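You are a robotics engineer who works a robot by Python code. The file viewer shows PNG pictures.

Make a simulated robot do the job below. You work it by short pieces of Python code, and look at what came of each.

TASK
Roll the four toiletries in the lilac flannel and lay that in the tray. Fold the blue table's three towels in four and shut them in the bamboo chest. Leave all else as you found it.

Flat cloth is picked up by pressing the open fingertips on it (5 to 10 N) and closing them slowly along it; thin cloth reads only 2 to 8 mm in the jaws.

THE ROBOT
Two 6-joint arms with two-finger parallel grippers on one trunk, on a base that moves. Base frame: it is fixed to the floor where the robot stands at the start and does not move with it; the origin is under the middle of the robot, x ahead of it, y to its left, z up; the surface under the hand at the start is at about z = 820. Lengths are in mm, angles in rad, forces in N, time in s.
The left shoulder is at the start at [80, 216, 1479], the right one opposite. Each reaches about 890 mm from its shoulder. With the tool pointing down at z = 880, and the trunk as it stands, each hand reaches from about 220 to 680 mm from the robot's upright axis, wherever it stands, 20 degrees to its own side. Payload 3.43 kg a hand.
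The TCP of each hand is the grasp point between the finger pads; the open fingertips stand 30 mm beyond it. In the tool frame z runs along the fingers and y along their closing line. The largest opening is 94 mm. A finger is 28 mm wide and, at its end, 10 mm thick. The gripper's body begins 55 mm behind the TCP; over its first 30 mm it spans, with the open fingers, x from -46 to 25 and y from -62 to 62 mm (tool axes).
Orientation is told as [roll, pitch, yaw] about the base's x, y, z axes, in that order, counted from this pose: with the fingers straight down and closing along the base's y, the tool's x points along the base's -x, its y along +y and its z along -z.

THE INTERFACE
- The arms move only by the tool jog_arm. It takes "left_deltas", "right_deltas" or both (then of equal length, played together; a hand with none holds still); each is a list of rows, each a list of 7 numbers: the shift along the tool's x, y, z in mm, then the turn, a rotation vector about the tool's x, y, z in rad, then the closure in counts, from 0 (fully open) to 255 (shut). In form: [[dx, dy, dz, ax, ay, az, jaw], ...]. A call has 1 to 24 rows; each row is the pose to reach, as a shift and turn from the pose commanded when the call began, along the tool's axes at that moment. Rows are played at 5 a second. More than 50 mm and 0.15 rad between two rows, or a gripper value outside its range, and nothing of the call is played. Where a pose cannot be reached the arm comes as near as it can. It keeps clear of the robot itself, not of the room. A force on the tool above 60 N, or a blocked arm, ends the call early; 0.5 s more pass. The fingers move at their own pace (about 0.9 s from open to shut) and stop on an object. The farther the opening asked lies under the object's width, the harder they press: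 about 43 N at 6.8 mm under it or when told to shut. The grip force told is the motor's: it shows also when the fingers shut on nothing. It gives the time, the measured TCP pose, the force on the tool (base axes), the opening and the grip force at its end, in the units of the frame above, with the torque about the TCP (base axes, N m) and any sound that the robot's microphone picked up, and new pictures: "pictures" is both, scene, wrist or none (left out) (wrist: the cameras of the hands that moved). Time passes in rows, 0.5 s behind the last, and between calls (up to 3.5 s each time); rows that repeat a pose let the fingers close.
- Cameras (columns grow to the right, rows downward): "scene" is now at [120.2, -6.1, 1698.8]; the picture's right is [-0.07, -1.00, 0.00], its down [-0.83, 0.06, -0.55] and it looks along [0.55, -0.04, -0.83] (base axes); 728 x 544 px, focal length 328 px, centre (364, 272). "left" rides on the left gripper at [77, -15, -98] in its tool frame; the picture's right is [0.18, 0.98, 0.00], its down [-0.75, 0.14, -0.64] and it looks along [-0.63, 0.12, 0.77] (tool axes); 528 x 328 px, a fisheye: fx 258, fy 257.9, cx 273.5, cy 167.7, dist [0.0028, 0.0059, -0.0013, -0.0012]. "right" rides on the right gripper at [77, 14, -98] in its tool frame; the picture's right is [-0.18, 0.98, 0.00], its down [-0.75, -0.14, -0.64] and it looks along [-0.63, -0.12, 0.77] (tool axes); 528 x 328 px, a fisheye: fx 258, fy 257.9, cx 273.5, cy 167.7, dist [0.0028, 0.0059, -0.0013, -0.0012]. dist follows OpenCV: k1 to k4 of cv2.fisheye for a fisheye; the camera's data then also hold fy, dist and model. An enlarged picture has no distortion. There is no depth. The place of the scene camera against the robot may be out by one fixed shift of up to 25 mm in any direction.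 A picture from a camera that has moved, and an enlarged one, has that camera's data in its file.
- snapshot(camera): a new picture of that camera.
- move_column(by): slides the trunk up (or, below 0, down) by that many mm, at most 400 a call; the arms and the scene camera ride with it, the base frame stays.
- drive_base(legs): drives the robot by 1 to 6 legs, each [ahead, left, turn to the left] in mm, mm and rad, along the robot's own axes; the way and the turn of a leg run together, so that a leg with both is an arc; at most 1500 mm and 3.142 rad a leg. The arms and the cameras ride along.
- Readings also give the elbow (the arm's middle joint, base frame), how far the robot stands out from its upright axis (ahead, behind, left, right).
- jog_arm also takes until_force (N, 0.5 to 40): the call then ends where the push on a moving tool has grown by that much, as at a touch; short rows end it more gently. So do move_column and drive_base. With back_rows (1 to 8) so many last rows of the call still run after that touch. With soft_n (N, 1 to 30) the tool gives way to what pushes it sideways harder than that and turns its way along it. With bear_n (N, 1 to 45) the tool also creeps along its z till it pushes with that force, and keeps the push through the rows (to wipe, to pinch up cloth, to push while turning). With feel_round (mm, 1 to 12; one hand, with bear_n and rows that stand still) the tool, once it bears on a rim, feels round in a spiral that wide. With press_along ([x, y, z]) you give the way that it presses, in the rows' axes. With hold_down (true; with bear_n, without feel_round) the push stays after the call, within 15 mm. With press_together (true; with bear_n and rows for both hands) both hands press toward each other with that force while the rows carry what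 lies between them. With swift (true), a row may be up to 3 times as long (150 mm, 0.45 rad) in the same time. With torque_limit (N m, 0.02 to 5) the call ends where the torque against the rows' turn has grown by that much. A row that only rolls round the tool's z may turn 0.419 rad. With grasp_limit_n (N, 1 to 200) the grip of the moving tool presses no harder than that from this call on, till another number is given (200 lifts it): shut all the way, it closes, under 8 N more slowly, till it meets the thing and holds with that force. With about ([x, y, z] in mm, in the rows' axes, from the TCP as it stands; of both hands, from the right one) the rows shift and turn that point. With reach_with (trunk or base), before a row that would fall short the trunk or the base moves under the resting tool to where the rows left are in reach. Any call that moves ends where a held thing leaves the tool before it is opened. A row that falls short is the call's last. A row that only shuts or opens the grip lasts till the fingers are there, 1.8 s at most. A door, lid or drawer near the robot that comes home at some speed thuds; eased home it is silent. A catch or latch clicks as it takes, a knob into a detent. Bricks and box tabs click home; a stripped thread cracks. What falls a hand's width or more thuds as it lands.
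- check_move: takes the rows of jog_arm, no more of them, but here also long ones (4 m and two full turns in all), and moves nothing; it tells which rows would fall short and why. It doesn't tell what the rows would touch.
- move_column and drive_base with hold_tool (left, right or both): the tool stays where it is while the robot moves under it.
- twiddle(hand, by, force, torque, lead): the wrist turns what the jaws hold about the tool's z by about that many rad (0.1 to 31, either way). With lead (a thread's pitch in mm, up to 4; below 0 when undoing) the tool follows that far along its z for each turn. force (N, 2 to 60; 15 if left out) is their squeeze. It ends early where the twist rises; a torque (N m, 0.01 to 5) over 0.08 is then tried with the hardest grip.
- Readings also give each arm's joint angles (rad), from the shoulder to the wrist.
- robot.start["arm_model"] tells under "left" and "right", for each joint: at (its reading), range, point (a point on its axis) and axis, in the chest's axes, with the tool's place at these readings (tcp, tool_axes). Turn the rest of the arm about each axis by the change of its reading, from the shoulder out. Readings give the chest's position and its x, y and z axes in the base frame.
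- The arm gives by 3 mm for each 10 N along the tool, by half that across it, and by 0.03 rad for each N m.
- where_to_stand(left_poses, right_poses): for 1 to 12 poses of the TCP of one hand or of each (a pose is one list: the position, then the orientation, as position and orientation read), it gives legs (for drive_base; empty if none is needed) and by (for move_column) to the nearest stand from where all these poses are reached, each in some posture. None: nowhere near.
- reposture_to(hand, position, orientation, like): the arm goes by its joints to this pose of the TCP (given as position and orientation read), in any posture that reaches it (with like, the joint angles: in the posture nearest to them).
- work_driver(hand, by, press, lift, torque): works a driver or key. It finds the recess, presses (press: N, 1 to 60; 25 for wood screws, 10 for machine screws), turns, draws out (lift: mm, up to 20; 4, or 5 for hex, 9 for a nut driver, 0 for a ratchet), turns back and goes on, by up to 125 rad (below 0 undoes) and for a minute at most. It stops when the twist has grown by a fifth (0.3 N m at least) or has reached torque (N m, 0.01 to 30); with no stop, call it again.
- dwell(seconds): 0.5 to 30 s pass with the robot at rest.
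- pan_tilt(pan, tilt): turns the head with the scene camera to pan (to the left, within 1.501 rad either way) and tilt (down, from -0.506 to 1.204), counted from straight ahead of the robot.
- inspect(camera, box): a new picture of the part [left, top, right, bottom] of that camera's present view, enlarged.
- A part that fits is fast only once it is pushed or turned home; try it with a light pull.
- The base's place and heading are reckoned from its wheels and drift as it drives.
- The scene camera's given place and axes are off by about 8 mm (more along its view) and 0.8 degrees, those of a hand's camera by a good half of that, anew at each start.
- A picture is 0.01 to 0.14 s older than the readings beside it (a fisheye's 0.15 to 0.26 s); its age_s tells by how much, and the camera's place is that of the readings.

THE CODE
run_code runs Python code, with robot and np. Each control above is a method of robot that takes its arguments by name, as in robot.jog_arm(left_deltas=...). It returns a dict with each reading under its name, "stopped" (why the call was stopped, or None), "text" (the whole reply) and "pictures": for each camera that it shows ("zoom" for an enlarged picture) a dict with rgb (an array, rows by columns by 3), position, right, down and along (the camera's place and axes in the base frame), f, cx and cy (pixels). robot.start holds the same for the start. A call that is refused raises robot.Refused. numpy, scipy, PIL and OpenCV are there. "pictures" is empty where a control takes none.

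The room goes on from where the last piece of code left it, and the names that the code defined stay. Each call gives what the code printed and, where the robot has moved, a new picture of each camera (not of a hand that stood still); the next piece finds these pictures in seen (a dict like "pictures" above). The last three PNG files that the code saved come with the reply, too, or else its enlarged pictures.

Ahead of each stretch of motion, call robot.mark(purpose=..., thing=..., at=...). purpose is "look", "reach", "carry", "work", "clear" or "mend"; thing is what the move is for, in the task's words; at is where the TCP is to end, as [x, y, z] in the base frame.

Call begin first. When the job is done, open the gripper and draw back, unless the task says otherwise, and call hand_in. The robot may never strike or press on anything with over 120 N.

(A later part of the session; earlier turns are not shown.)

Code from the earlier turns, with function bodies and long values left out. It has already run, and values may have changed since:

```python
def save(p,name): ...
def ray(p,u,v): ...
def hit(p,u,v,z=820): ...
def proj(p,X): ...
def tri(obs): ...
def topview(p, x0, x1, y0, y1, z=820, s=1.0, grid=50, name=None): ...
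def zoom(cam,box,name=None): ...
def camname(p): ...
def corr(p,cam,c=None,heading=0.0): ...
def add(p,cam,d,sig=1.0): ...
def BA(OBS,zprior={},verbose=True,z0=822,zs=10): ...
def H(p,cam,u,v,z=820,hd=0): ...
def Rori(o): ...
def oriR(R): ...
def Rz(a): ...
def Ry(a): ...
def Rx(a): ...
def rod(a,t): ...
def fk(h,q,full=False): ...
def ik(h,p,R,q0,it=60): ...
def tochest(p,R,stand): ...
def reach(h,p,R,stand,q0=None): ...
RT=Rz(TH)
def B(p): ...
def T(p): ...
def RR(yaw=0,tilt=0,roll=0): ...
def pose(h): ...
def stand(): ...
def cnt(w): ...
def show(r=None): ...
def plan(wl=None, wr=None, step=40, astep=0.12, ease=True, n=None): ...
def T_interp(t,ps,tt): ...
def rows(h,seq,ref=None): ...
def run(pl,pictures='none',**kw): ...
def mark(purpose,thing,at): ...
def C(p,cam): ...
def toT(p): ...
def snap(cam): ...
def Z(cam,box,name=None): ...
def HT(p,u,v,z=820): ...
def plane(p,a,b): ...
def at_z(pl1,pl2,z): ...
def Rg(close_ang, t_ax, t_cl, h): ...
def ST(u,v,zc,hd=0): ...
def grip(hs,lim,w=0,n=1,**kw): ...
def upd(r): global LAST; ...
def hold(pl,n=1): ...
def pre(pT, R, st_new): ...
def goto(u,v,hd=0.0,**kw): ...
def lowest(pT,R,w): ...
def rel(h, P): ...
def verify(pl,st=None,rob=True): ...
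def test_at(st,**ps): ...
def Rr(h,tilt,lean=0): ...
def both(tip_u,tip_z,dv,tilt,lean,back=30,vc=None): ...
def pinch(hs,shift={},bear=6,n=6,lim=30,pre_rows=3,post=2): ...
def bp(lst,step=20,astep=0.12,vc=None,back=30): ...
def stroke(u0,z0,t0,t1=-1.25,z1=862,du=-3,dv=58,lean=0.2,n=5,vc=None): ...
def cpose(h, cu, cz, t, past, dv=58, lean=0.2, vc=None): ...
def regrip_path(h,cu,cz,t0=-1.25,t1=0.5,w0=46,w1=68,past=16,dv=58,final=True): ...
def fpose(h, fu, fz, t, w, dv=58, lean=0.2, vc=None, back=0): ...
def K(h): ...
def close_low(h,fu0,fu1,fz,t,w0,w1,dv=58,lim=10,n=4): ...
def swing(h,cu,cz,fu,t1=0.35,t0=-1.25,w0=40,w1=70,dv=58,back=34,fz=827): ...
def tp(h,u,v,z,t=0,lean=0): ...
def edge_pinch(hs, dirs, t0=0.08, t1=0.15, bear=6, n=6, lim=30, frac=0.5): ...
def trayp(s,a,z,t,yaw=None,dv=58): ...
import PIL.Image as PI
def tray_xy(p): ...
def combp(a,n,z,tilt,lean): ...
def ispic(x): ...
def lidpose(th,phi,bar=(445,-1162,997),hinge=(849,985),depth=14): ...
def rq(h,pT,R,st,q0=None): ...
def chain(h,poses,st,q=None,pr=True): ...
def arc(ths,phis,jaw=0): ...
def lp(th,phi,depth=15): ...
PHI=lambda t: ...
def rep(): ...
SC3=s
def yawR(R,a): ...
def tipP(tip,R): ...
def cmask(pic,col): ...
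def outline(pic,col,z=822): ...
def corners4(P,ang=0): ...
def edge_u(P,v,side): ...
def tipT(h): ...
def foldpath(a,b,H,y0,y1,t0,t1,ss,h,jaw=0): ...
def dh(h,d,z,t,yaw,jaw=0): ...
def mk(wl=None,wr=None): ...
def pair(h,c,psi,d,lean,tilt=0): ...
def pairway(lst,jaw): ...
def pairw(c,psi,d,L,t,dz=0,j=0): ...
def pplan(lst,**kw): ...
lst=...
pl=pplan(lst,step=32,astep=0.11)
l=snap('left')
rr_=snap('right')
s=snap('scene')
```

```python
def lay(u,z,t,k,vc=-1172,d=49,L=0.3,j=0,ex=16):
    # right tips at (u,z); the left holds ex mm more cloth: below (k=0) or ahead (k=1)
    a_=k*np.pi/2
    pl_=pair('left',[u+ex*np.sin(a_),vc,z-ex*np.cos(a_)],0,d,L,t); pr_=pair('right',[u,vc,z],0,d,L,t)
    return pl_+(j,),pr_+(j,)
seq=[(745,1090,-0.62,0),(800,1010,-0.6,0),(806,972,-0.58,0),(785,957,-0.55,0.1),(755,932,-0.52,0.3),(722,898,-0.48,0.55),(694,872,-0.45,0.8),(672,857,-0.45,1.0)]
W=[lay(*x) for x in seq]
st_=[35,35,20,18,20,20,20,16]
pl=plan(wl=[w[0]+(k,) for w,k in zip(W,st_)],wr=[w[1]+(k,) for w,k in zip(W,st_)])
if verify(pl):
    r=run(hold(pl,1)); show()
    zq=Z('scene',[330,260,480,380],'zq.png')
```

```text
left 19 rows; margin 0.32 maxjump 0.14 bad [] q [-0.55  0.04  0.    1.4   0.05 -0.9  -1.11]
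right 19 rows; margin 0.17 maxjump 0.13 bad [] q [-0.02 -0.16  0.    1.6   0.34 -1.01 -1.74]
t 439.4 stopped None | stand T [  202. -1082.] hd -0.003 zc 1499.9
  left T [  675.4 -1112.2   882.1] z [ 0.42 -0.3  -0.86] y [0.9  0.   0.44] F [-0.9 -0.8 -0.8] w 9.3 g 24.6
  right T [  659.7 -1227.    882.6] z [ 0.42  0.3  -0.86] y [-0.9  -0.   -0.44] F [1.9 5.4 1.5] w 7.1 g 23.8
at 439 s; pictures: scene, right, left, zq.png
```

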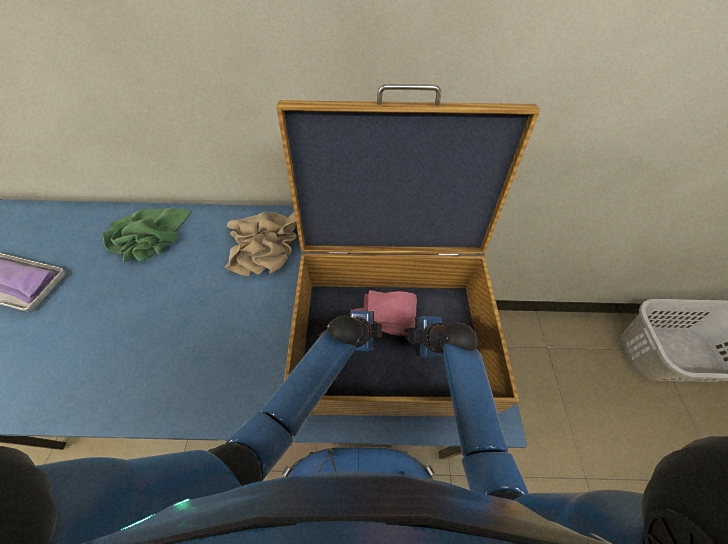

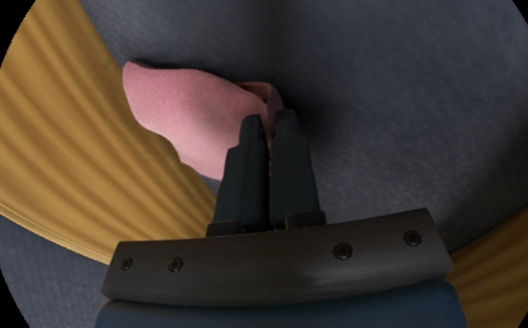

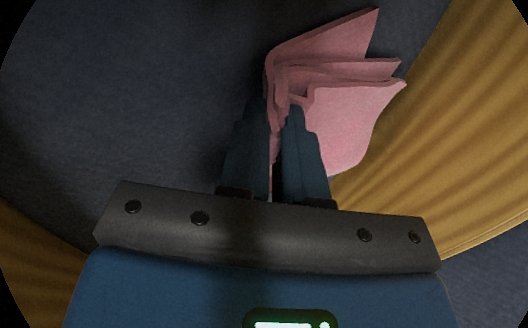

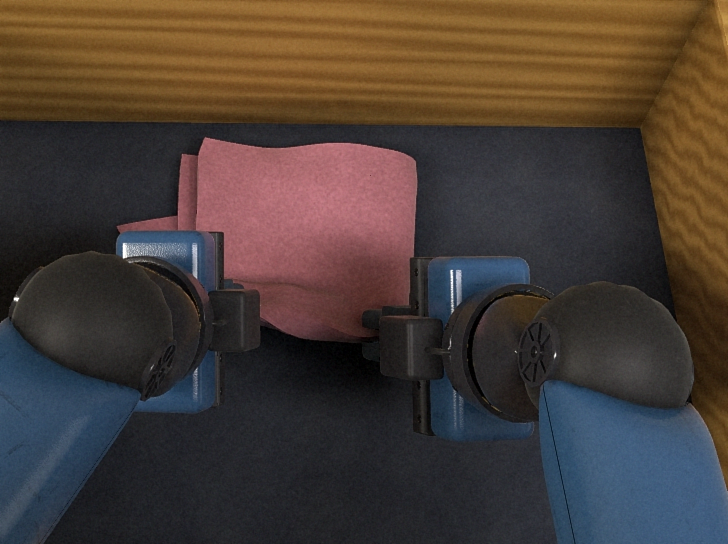

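```python
l=snap('left'); rr_=snap('right')
zl=Z('left',[235,0,425,190],'zl.png'); zr=Z('right',[110,30,310,200],'zr.png')
for nm,q,z in [('bottom',(118,228),837),('2nd',(181,154),840),('top',(205,138),846),('top R',(415,160),848)]:
    print(nm,np.round(HT(zq,*q,z)))
for nm,q,z in [('bottom',(379,7),837),('2nd',(402,59),840),('top',(406,84),845)]:
    print(nm,np.round(HT(l,*q,z)))
print(tipT('left'),tipT('right'))
```

```text
bottom [  751. -1055.   837.]
2nd [  804. -1096.   840.]
top [  813. -1112.   846.]
top R [  797. -1251.   848.]
bottom [  749. -1051.   837.]
2nd [  793. -1087.   840.]
top [  811. -1110.   845.]
[  688.06566551 -1121.19567205   856.42965778] [  672.34554484 -1218.1288023    856.88066348]
at 439 s; pictures: zl.png, zr.png
```

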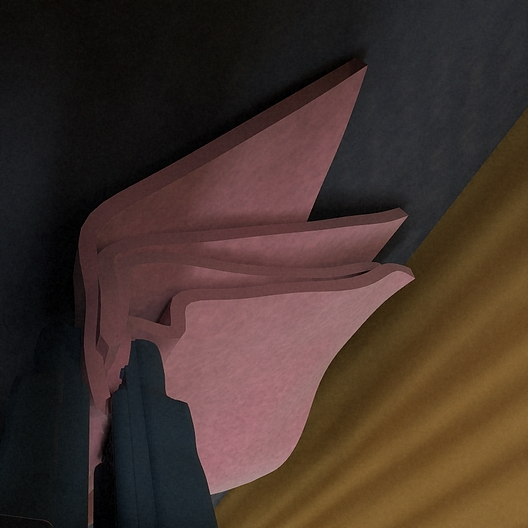

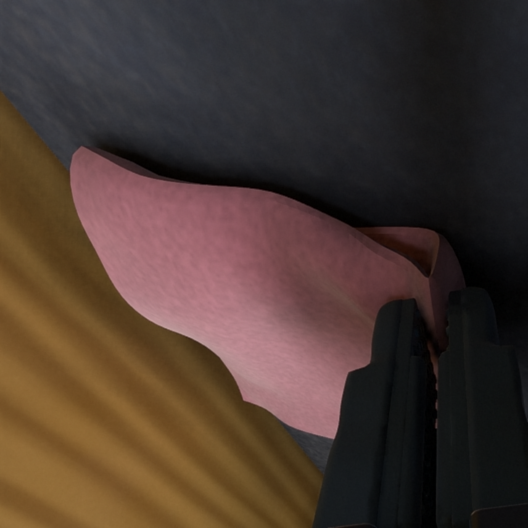

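```python
seq=[(670,854,-0.45,1.0,0),(668,853,-0.45,1.0,30),(668,853,-0.45,1.0,30),(668,853,-0.45,1.0,30),(660,862,-0.45,1.0,30),(648,882,-0.42,1.0,30),(640,910,-0.38,1.0,30),(640,935,-0.35,1.0,30)]
W=[lay(u,z,t,k,j=j) for u,z,t,k,j in seq]
mark('clear','pink towel',W[-1][1][0])
pl=mk([w[0] for w in W],[w[1] for w in W])
if verify(pl):
    r=run(hold(pl,1)); show()
    zq=Z('scene',[330,260,480,380],'zq.png'); zl=Z('left',[200,0,450,200],'zl.png'); zr=Z('right',[90,20,340,220],'zr.png')
```

```text
left 8 rows; margin 0.74 maxjump 0.13 bad [] q [-0.57 -0.02  0.    1.73  0.07 -1.26 -1.05]
right 8 rows; margin 0.64 maxjump 0.13 bad [] q [-0.02 -0.21  0.    1.92  0.3  -1.37 -1.62]
t 441.4 stopped None | stand T [  202. -1082.] hd -0.003 zc 1499.9
  left T [  647.6 -1114.1   962.7] z [ 0.32 -0.29 -0.9 ] y [0.94 0.   0.33] F [-3.2  2.5 -2.2] w 30.4 g 0.1
  right T [  630.5 -1230.1   962.5] z [ 0.32  0.29 -0.9 ] y [-0.94  0.   -0.33] F [ 0.2  2.1 -0.4] w 30.1 g 0.2
at 441 s; pictures: scene, right, left, zq.png, zl.png, zr.png
```

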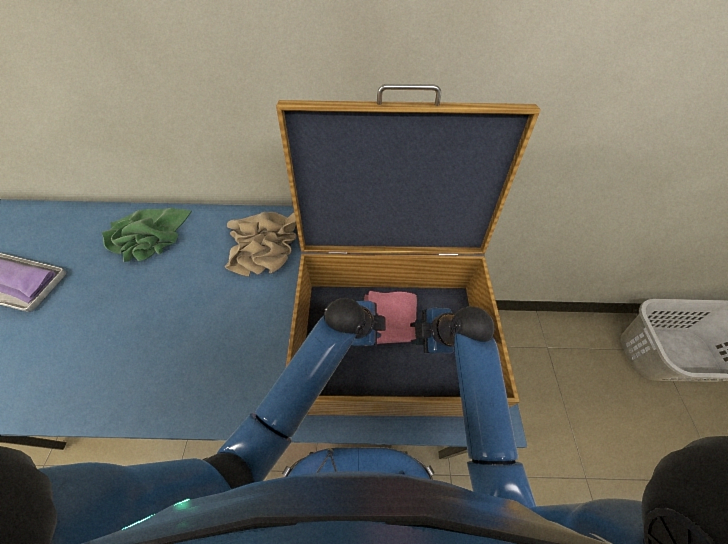

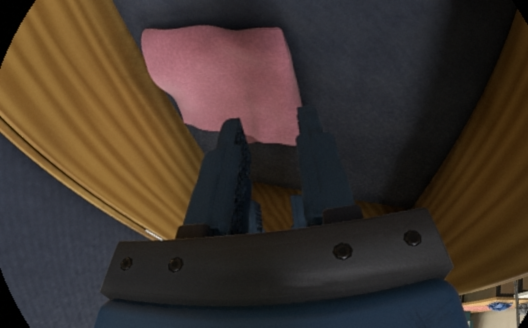

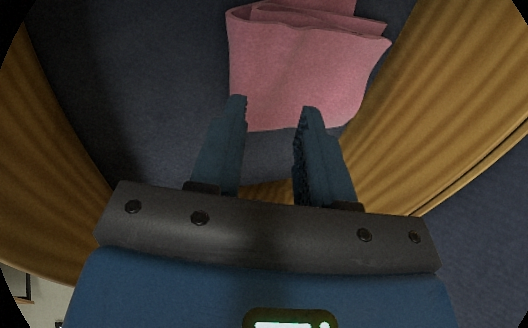

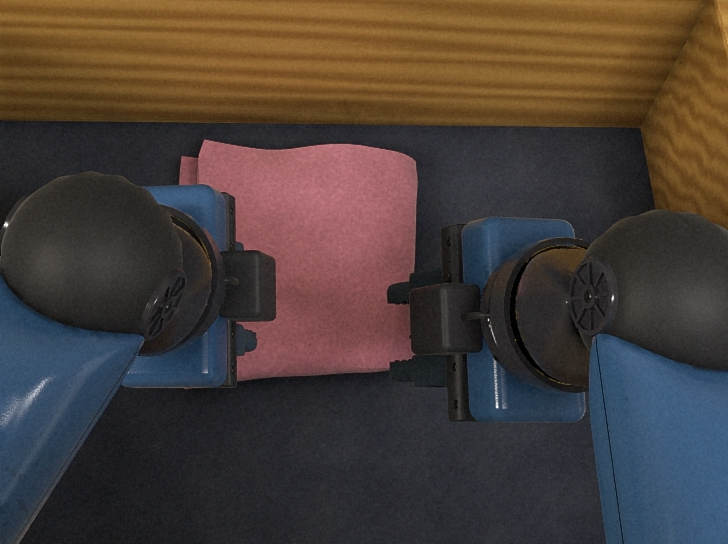

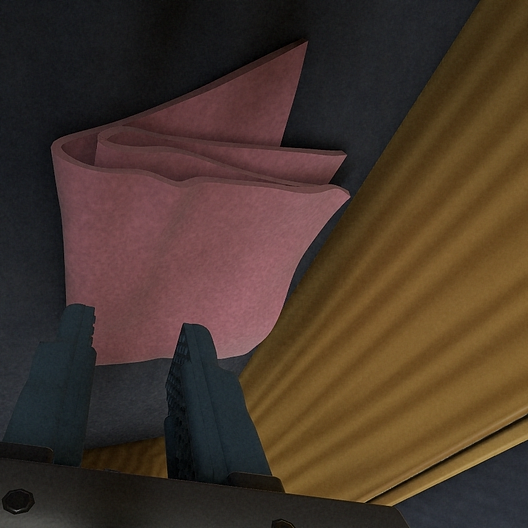

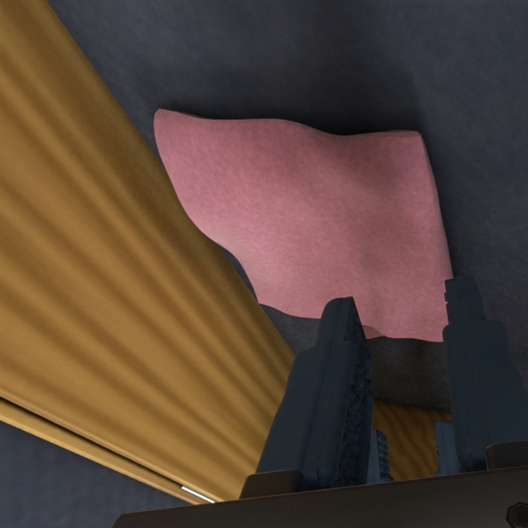

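```python
cA=HT(zl,307,41,835); e1=HT(zl,281,146,837); e2=HT(zl,200,95,836)
print(np.round(cA),np.round(e1),np.round(e2))
ed=(e1-cA)[:2]; ed/=np.linalg.norm(ed); yawA=np.arctan2(ed[1],ed[0])+np.pi/2; out=np.array([np.cos(yawA),np.sin(yawA)]); print(yawA,out)
tipA=np.array([*(cA[:2]+20*ed-10.5*out),915.])
RA=yawR(Rr('left',0.08,0),yawA)
mark('mend','pink towel',tipP(tipA,RA)+[0,0,-75])
pl=plan(wl=[(tipP(tipA,RA),RA,25)],wr=[(np.array([600,-1275,1130.]),Rr('right',-0.5,0.15),30)],step=35)
if verify(pl):
    r=run(pl); r=robot.move_column(by=-58); upd(r); show()
    r=run(mk(wl=[(T(pose('left')[0]),pose('left')[1],25)])) if False else None
    zl=Z('left',[190,10,390,210],'zl.png')
```

```text
[  749. -1053.   835.] [  757. -1092.   837.] [  707. -1075.   836.]
0.20841715763123614 [0.97835965 0.20691157]
left 7 rows; margin 0.41 maxjump 0.16 bad [] q [-0.41  0.49  0.    1.04  0.05 -1.6  -0.95]
right 7 rows; margin 0.08 maxjump 0.1 bad [] q [ 0.05 -0.25  0.    2.49  0.18 -1.75 -1.59]
t 444.7 stopped None | stand T [  202. -1082.] hd -0.003 zc 1441.9
  left T [  744.9 -1074.6   887.4] z [-0.07 -0.01 -1.  ] y [ 0.98  0.21 -0.07] F [-0.4 -0.3 -1.9] w 24.5 g 0.0
  right T [  599.9 -1275.2  1072.2] z [ 0.48  0.15 -0.87] y [-0.88  0.   -0.48] F [-1.   1.9 -0.2] w 30.1 g 0.1
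at 445 s; pictures: scene, right, left, zl.png
```

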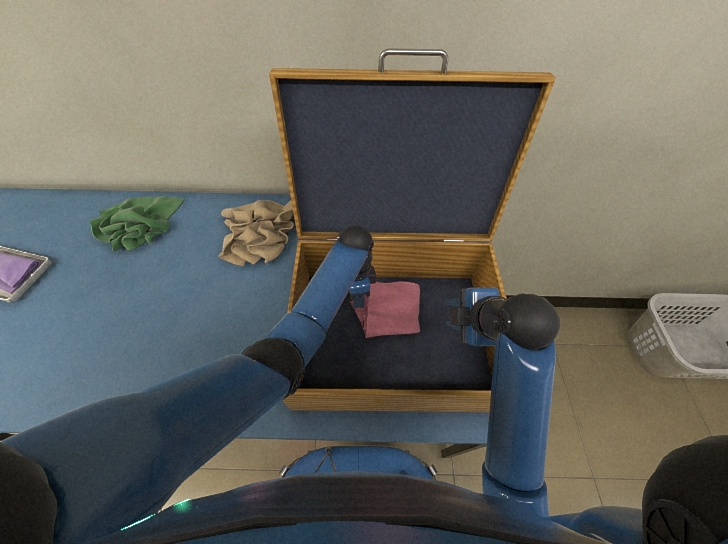

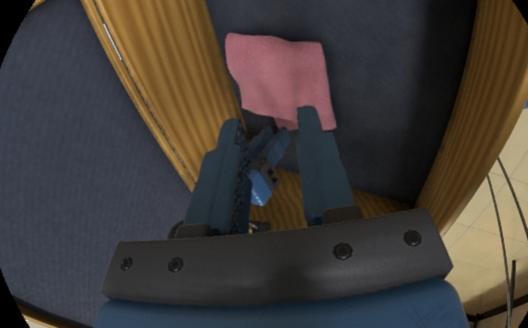

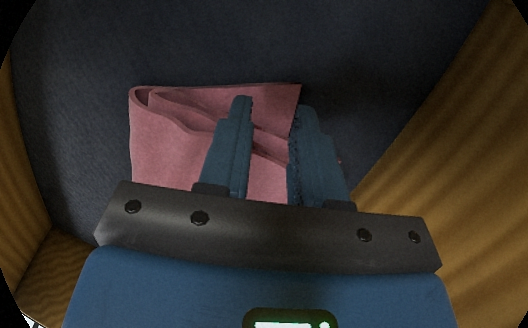

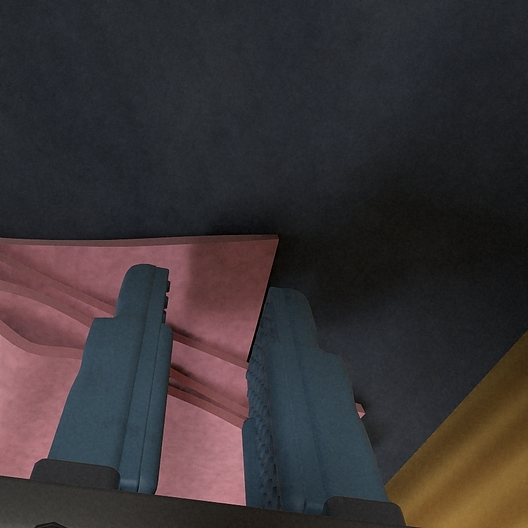

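```python
c2=HT(zl,279,236,834); e3=HT(zl,250,360,837); print(np.round(c2,1),np.round(e3,1),np.round(HT(zl,215,348,840),1), tipT('left'))
ed=(e3-c2)[:2]; ed/=np.linalg.norm(ed)
tipA=np.array([*(c2[:2]+19*ed-10*out),840.]); print(tipA)
pl=plan(wl=[(tipP(tipA,RA),RA,25)],step=10)
if verify(pl):
    r=run(pl)
    edge_pinch(['left'],{'left':out}); show(); print(tipT('left'))
    zl=Z('left',[190,10,390,210],'zl.png')
```

```text
[  750.7 -1051.5   834. ] [  759.9 -1089.6   837. ] [  747.6 -1088.5   840. ] [  742.77266248 -1075.04042912   857.47995935]
[  745.37615317 -1072.03829633   840.        ]
left 3 rows; margin 0.43 maxjump 0.03 bad [] q [-0.4   0.51  0.    0.96  0.05 -1.53 -0.96]
t 448.8 stopped None | stand T [  202. -1082.] hd -0.003 zc 1442.0
  left T [  738.8 -1074.7   863.5] z [-0.15 -0.03 -0.99] y [ 0.97  0.2  -0.15] F [3.  0.2 4.6] w 0.0 g 11.5
  right T [  599.6 -1275.1  1071.9] z [ 0.48  0.15 -0.87] y [-0.87  0.   -0.48] F [-1.1  1.9 -0.2] w 30.1 g 0.0
[  734.4210573  -1075.66724326   833.83692699]
at 449 s; pictures: scene, left, zl.png
```

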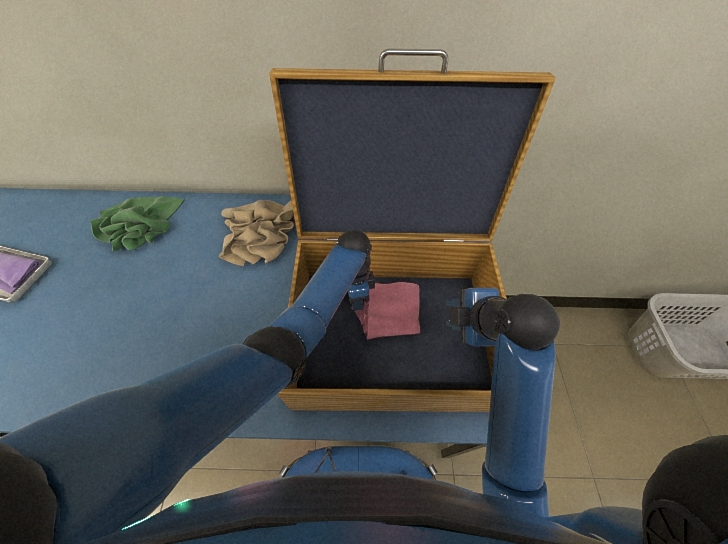

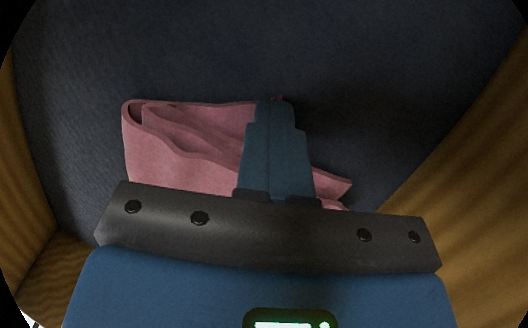

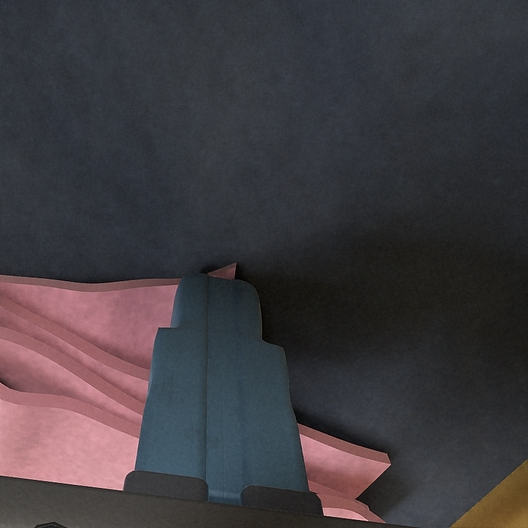

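```python
c2=HT(zl,236,264,831); print(np.round(c2,1))
RA=yawR(Rr('left',0.055,0),yawA)
t_now=tipT('left')
tipA=np.array([*(c2[:2]+19*ed-10*out),835.])
pl=mk(wl=[(tipP(t_now+[0,0,7],pose('left')[1]),pose('left')[1],0),(tipP(tipA+[0,0,7],RA),RA,25),(tipP(tipA+[0,0,6],RA),RA,25),(tipP(tipA+[0,0,3],RA),RA,25),(tipP(tipA,RA),RA,25)])
r=run(hold(pl,1)); show()
zl=Z('left',[210,50,340,180],'zl.png')
```

```text
[  732.  -1056.1   831. ]
t 450.3 stopped None | stand T [  202. -1082.] hd -0.003 zc 1442.0
  left T [  726.8 -1075.9   864.5] z [-0.05 -0.02 -1.  ] y [ 0.98  0.21 -0.06] F [-1.9 -0.8  5.5] w 24.8 g 0.1
  right T [  598.8 -1275.1  1072. ] z [ 0.48  0.15 -0.87] y [-0.87  0.   -0.48] F [0.1 0.1 0.4] w 30.1 g 0.0
at 450 s; pictures: scene, left, zl.png
```

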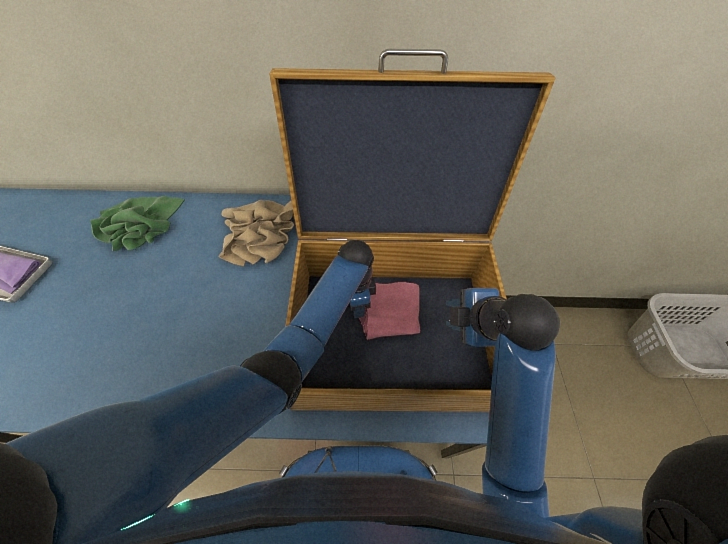

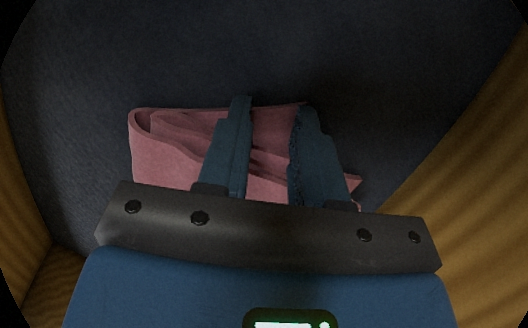

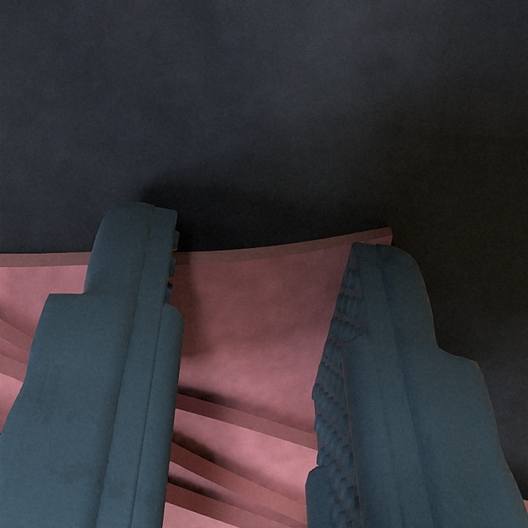

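```python
pinch(['left'],bear=7,n=6,pre_rows=2); show(); print(tipT('left'))
zl=Z('left',[210,50,340,180],'zl.png')
```

```text
t 453.9 stopped None | stand T [  202. -1082.] hd -0.003 zc 1441.9
  left T [  727.3 -1076.7   865. ] z [-0.05 -0.01 -1.  ] y [ 0.98  0.21 -0.05] F [-1.1  1.   7.1] w 2.5 g 25.1
  right T [  598.7 -1275.1  1072.2] z [ 0.48  0.15 -0.87] y [-0.87  0.   -0.48] F [ 0.2  0.5 -0.2] w 30.1 g 0.0
[  725.747173   -1077.12491338   835.04061078]
at 454 s; pictures: scene, left, zl.png
```

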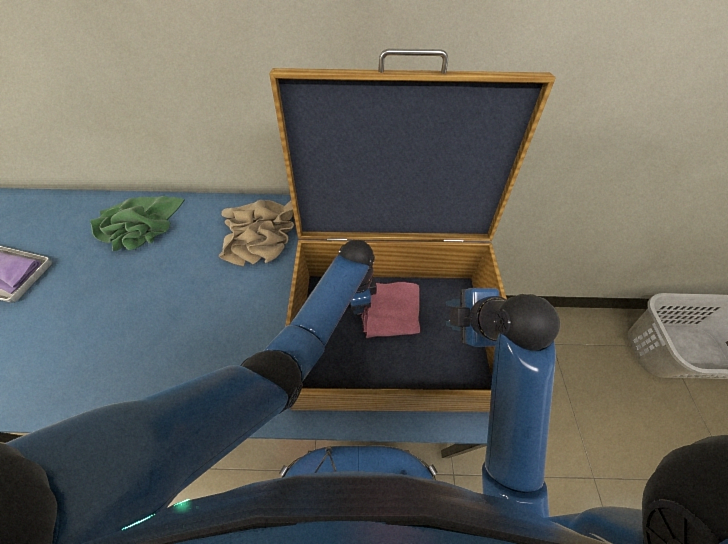

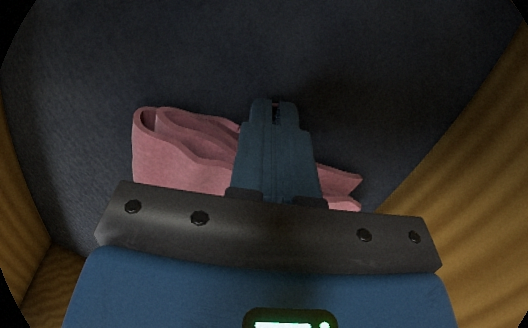

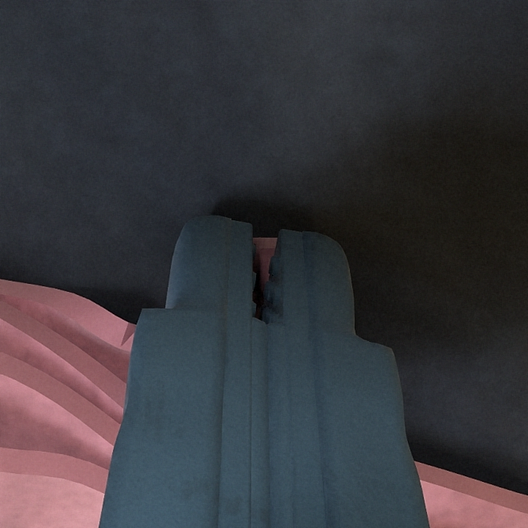

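```python
mark('mend','pink towel',[735,-1030,1430])
r=robot.move_column(by=58); upd(r)
def lw(h,tip,t,L=0,yaw=0,j=0,st=None):
    R=yawR(Rr(h,t,L),yaw); w=(tipP(tip,R),R,j)
    return w+((st,) if st else ())
pl=plan(wl=[lw('left',[722,-1085,1000],-0.15,0,0.1),lw('left',[725,-1075,1150],-0.55),lw('left',[745,-1050,1300],-0.9),lw('left',[765,-1020,1420],-1.15)],step=42)
if verify(pl):
    r=run(hold(pl,2)); show()
s=snap('scene'); PI.fromarray(s['rgb']).resize((1456,1088),PI.LANCZOS).save('s.png')
```

```text
left 14 rows; margin 0.14 maxjump 0.2 bad [] q [-0.53  0.54  0.    2.43 -0.5  -1.85 -1.48]
t 458.5 stopped None | stand T [  202. -1082.] hd -0.003 zc 1499.7
  left T [  738.7 -1017.4  1432.9] z [ 0.91 -0.01 -0.41] y [0.41 0.   0.91] F [-0.1  2.2 -2.4] w 2.5 g 24.7
  right T [  599.3 -1275.3  1129.9] z [ 0.48  0.15 -0.87] y [-0.88  0.   -0.48] F [-0.1  0.5 -0.8] w 30.1 g 0.1
at 459 s; pictures: scene, right, left, s.png
```

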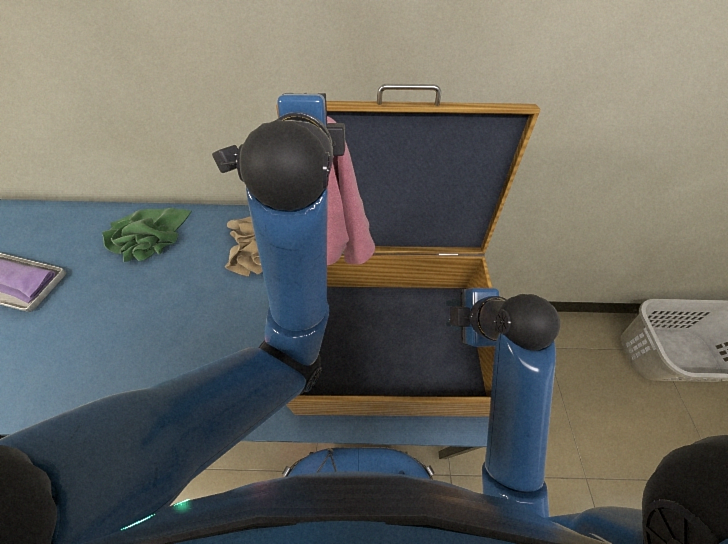

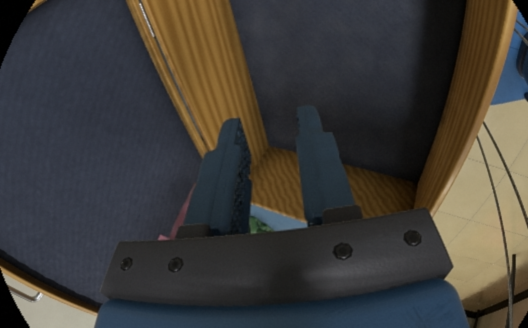

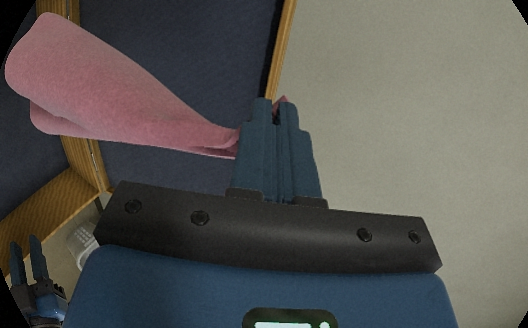

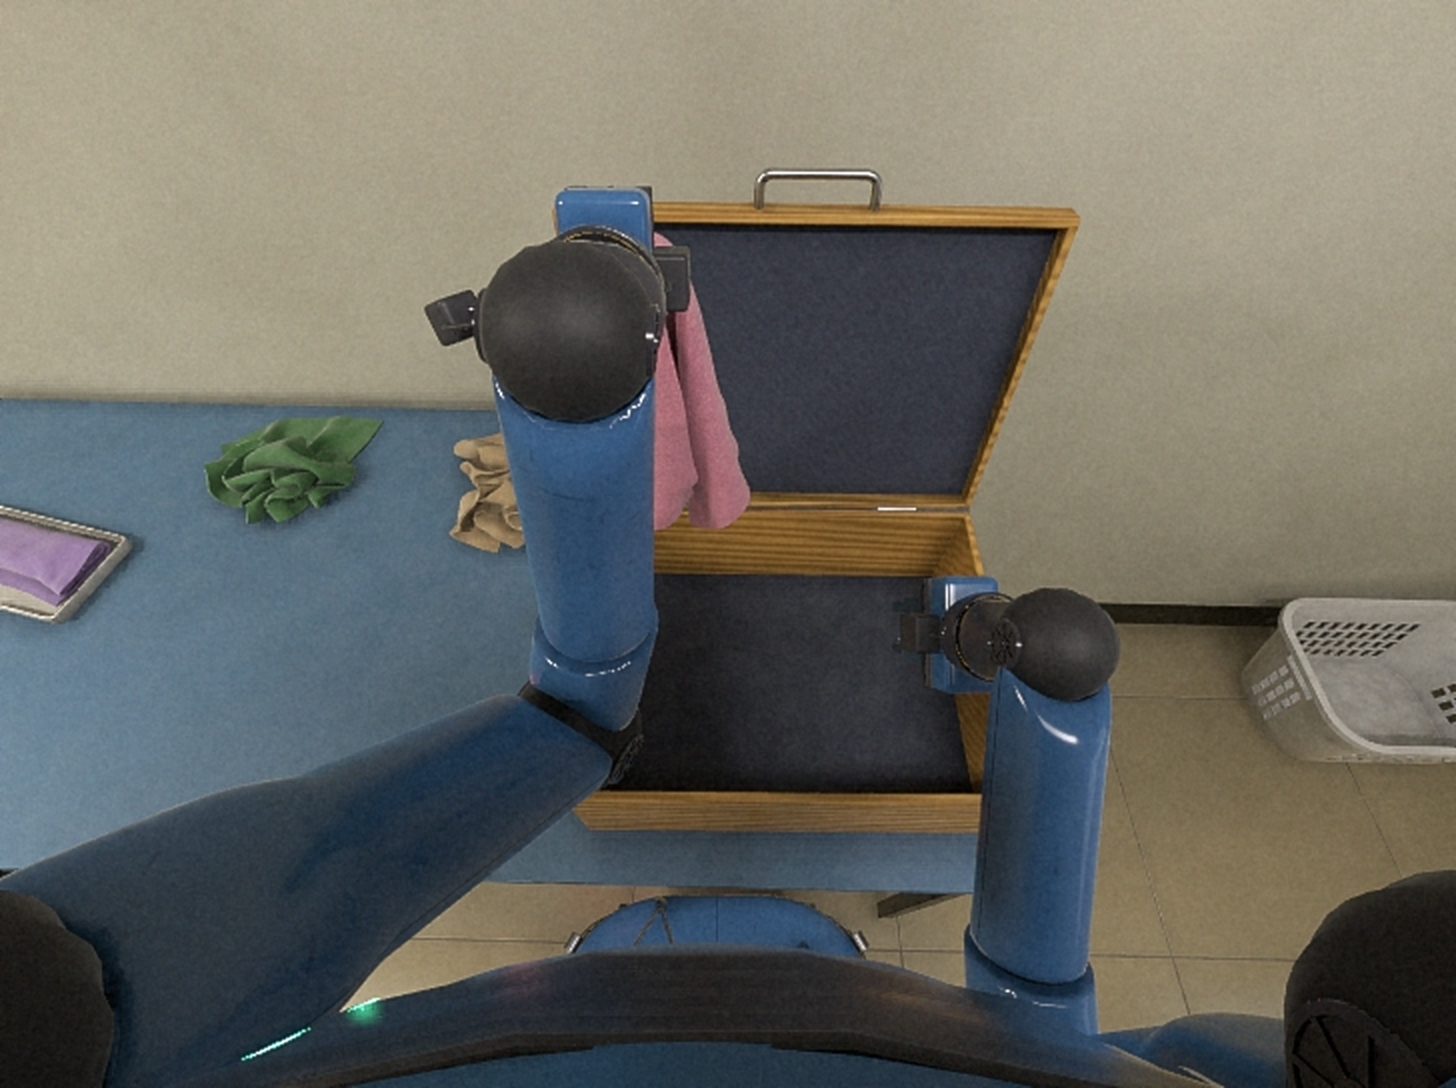

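```python
goto(190,-560); show()
su,sv=190,-560
WL=[lw('left',[700,-520,1400],-1.15,0,-0.9)]
WR=[lw('right',[670,-720,1150],-0.3,1.25,0,45)]
pl=plan(wl=WL,wr=WR,step=35)
mark('reach','pink towel',WR[0][0])
if verify(pl):
    r=run(hold(pl,3)); show()
s=snap('scene'); PI.fromarray(s['rgb']).resize((1456,1088),PI.LANCZOS).save('s.png')
```

```text
t 465.6 stopped None | stand T [ 195. -567.] hd -0.013 zc 1499.7
  left T [ 729.6 -512.5 1432.8] z [ 0.91 -0.02 -0.41] y [ 0.41 -0.    0.91] F [ 0.1  3.2 -3.3] w 2.5 g 25.2
  right T [ 587.5 -767.9 1129.4] z [ 0.48  0.14 -0.87] y [-0.88  0.01 -0.48] F [0.3 2.1 0.2] w 30.1 g 0.0
left 11 rows; margin 0.01 maxjump 0.14 bad [] q [ 0.01  0.46  0.    2.49  0.85 -1.87 -1.73]
right 11 rows; margin 0.06 maxjump 0.15 bad [] q [ 0.39  0.17  0.    1.75  1.37 -1.95 -1.63]
t 468.5 stopped None | stand T [ 197. -564.] hd -0.012 zc 1499.7
  left T [ 683.2 -494.9 1412.1] z [ 0.57 -0.72 -0.41] y [ 0.25 -0.32  0.91] F [-2.   1.   0.8] w 2.5 g 25.0
  right T [ 667.1 -745.7 1159.3] z [ 0.09  0.95 -0.3 ] y [-0.96 -0.   -0.3 ] F [-0.   3.1 -0.1] w 46.2 g 0.0
at 469 s; pictures: scene, right, left, s.png
```

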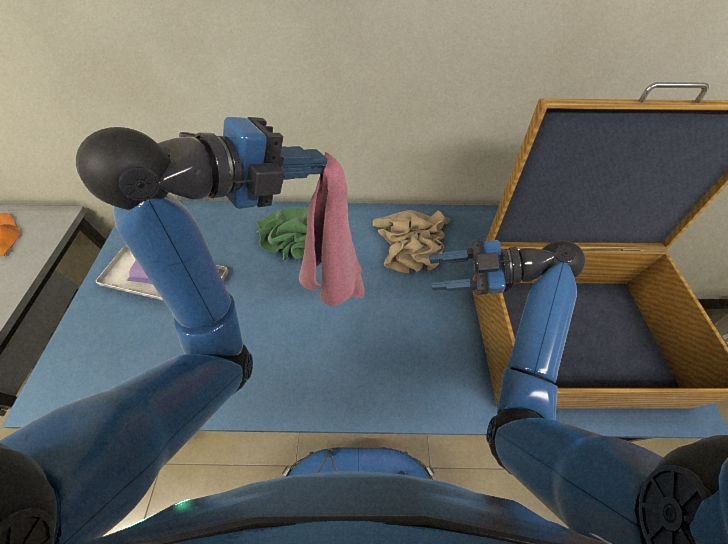

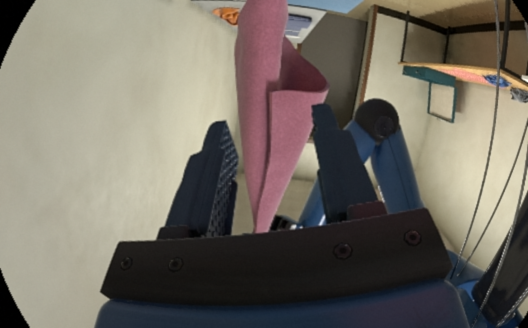

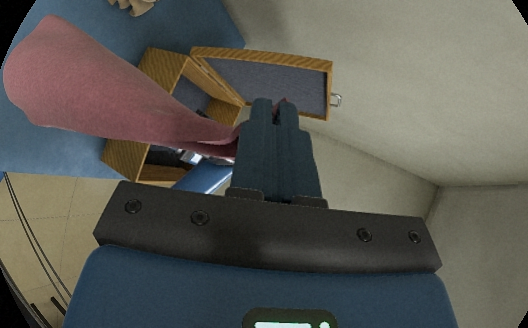

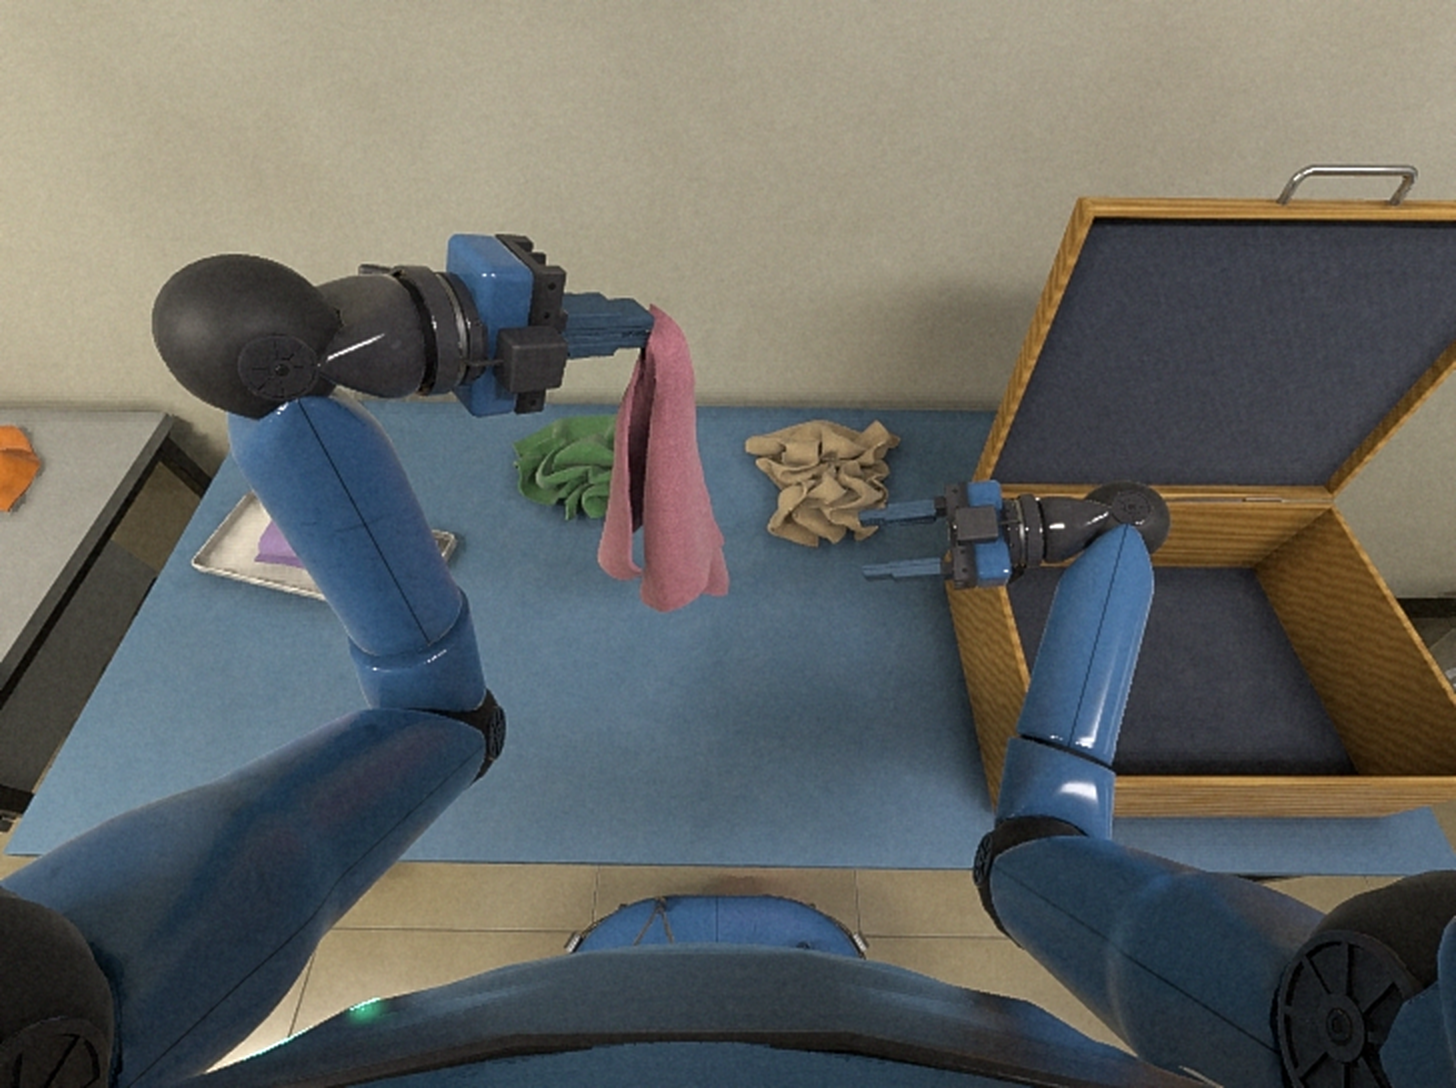

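```python
zr=Z('right',[160,0,400,240],'zr.png'); zs=Z('scene',[280,230,400,320],'zs.png')
```

```text
at 472 s; pictures: zr.png, zs.png
```

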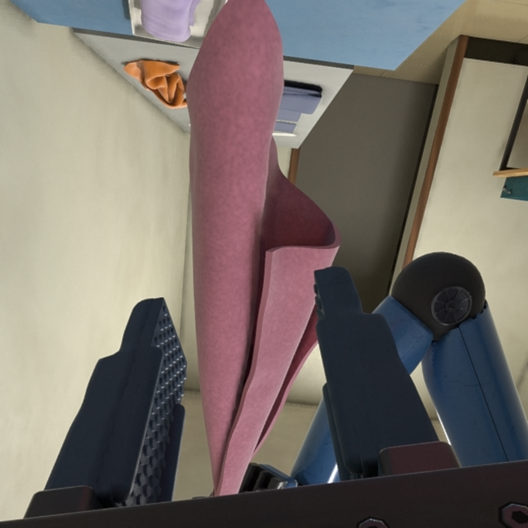

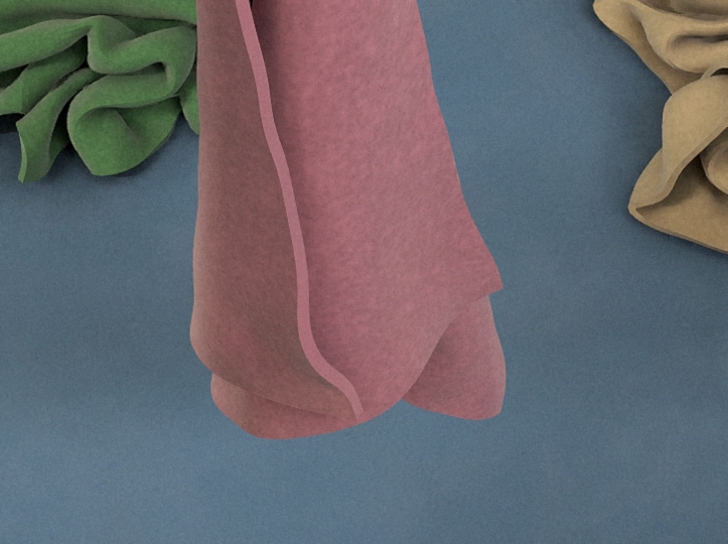

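```python
zr=Z('right',[160,0,400,240],'zr.png'); zs=Z('scene',[240,140,440,320],'zs.png'); zl=Z('left',[0,0,260,200],'zl.png')
```

```text
at 475 s; pictures: zr.png, zs.png, zl.png
```

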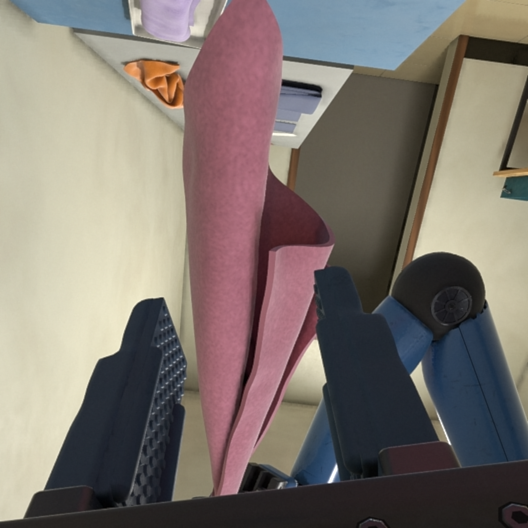

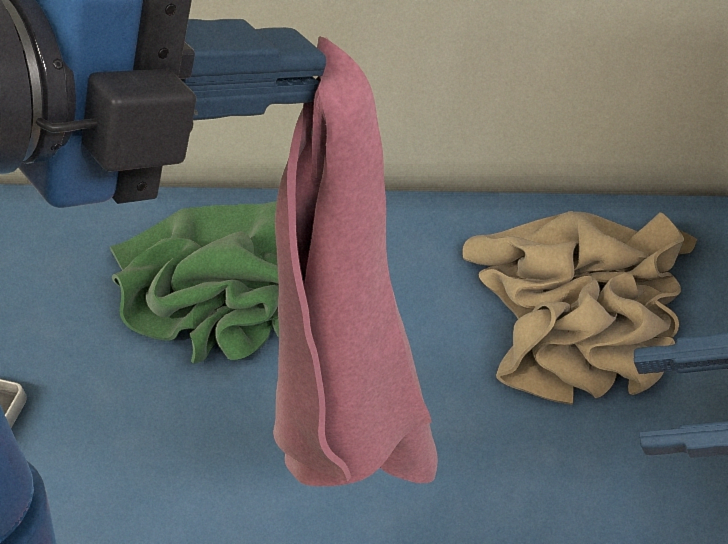

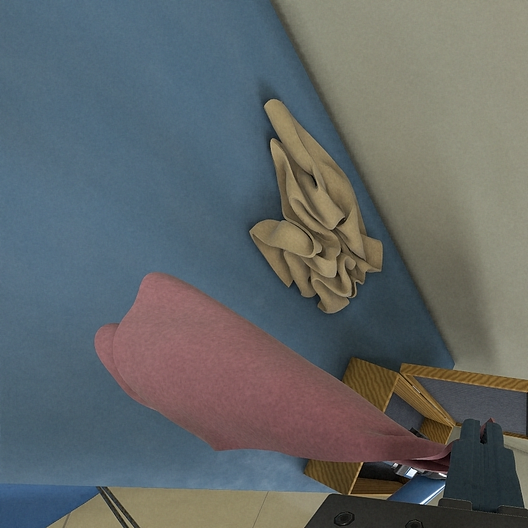

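```python
zr=Z('right',[220,40,340,160],'zr.png'); zs=Z('scene',[320,250,380,310],'zs.png')
```

```text
at 475 s; pictures: zr.png, zs.png
```

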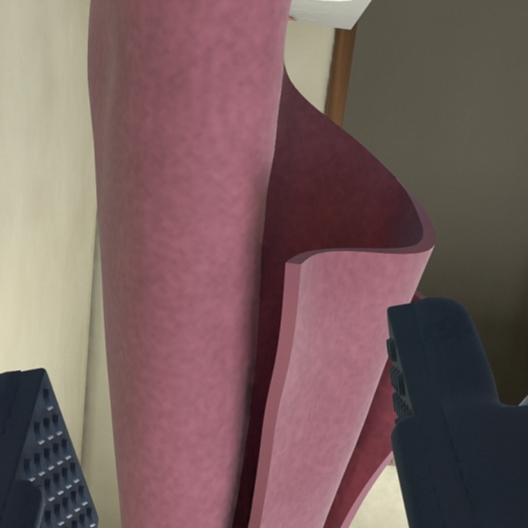

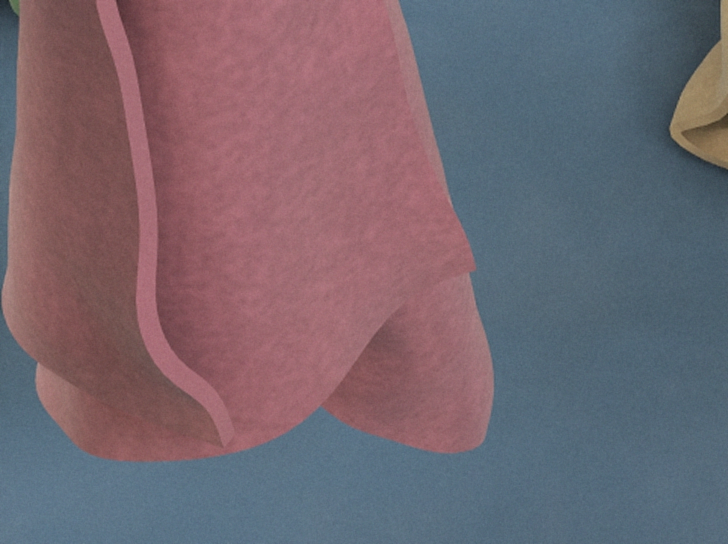

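```python
def rayT(pic,x,y):
    a=HT(pic,x,y,800); b=HT(pic,x,y,1400); d=(a-b)/np.linalg.norm(a-b); return b,d
def epi(picA,xy,picB,zs_):
    return [(z,np.round(HT(picA,*xy,z)[:2]).tolist(),np.round(proj(picB,HT(picA,*xy,z))).tolist()) for z in zs_]
pc,e=tri([(zr,297,263),(zs,474,270)]); print(np.round(pc,1),e, np.linalg.norm(pc-tipT('left')))
for q in [(408,301),(355,372),(450,200),(420,150)]:
    print(q); 
    for z in [1090,1100,1110,1120,1130,1140,1160]:
        X=HT(zs,*q,z); print('    ',np.round(X),np.round(proj(zr,X)))
```

```text
[ 662.  -578.9 1139.8] [array([ 4.2, -2. ]), array([ 0.1, -5.5])] 270.18216893324694
(408, 301)
     [ 682. -563. 1090.] [[253.  52.]]
     [ 676. -563. 1100.] [[270.  96.]]
     [ 670. -564. 1110.] [[287. 139.]]
     [ 664. -564. 1120.] [[303. 181.]]
     [ 658. -564. 1130.] [[319. 222.]]
     [ 652. -564. 1140.] [[335. 261.]]
     [ 640. -564. 1160.] [[365. 338.]]
(355, 372)
     [ 662. -551. 1090.] [[326.  66.]]
     [ 657. -551. 1100.] [[340. 108.]]
     [ 651. -551. 1110.] [[354. 149.]]
     [ 646. -552. 1120.] [[368. 189.]]
     [ 640. -552. 1130.] [[382. 228.]]
     [ 634. -553. 1140.] [[395. 266.]]
     [ 623. -553. 1160.] [[421. 339.]]
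(450, 200)
     [ 712. -573. 1090.] [[138.  34.]]
     [ 705. -573. 1100.] [[160.  80.]]
     [ 699. -573. 1110.] [[180. 124.]]
     [ 692. -573. 1120.] [[201. 168.]]
     [ 686. -573. 1130.] [[220. 210.]]
     [ 679. -573. 1140.] [[239. 251.]]
     [ 666. -573. 1160.] [[276. 331.]]
(420, 150)
     [ 726. -566. 1090.] [[87. 29.]]
     [ 720. -566. 1100.] [[109.  74.]]
     [ 713. -566. 1110.] [[130. 118.]]
     [ 706. -566. 1120.] [[152. 161.]]
     [ 700. -566. 1130.] [[172. 202.]]
     [ 693. -566. 1140.] [[192. 243.]]
     [ 679. -567. 1160.] [[231. 321.]]
at 475 s; pictures: none, as the robot has not moved
```

```python
RB=yawR(Rr('right',0.08,1.3),-0.05); zt=RT.T@RB[:,2]; print(zt,RT.T@RB[:,0])
tipB=np.array([654.,-555,1153])
chain('right',[(tipP(tipB-45*zt,RB),RB),(tipP(tipB,RB),RB)],stand())
mark('reach','pink towel',tipP(tipB,RB))
pl=plan(wr=[(tipP(tipB-45*zt,RB),RB,30)],step=30)
if verify(pl):
    r=run(hold(pl,1)); show()
    zr=Z('right',[200,30,350,180],'zr.png'); zs=Z('scene',[310,240,410,315],'zs.png')
```

```text
[ 0.02680747  0.9634224  -0.26664329] [-0.09027559 -0.26331601 -0.96047644]
    right [ 652. -627. 1173.] True [ 0.11  0.09  0.    1.87  1.35 -1.75 -1.13] 0.25
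    right [ 653. -584. 1161.] True [-0.01  0.08  0.    1.84  1.31 -1.64 -1.14] 0.37
right 6 rows; margin 0.07 maxjump 0.1 bad [] q [ 0.11  0.09  0.    1.87  1.35 -1.75 -1.13]
t 477.0 stopped None | stand T [ 197. -564.] hd -0.012 zc 1499.7
  left T [ 683.4 -495.2 1412. ] z [ 0.57 -0.72 -0.41] y [ 0.25 -0.32  0.91] F [-1.8  0.8  0.7] w 2.5 g 24.6
  right T [ 652.3 -626.8 1173.3] z [ 0.02  0.96 -0.27] y [-1.    0.05  0.08] F [ 1.5  3.  -0.3] w 31.3 g 0.1
at 477 s; pictures: scene, right, zr.png, zs.png
```

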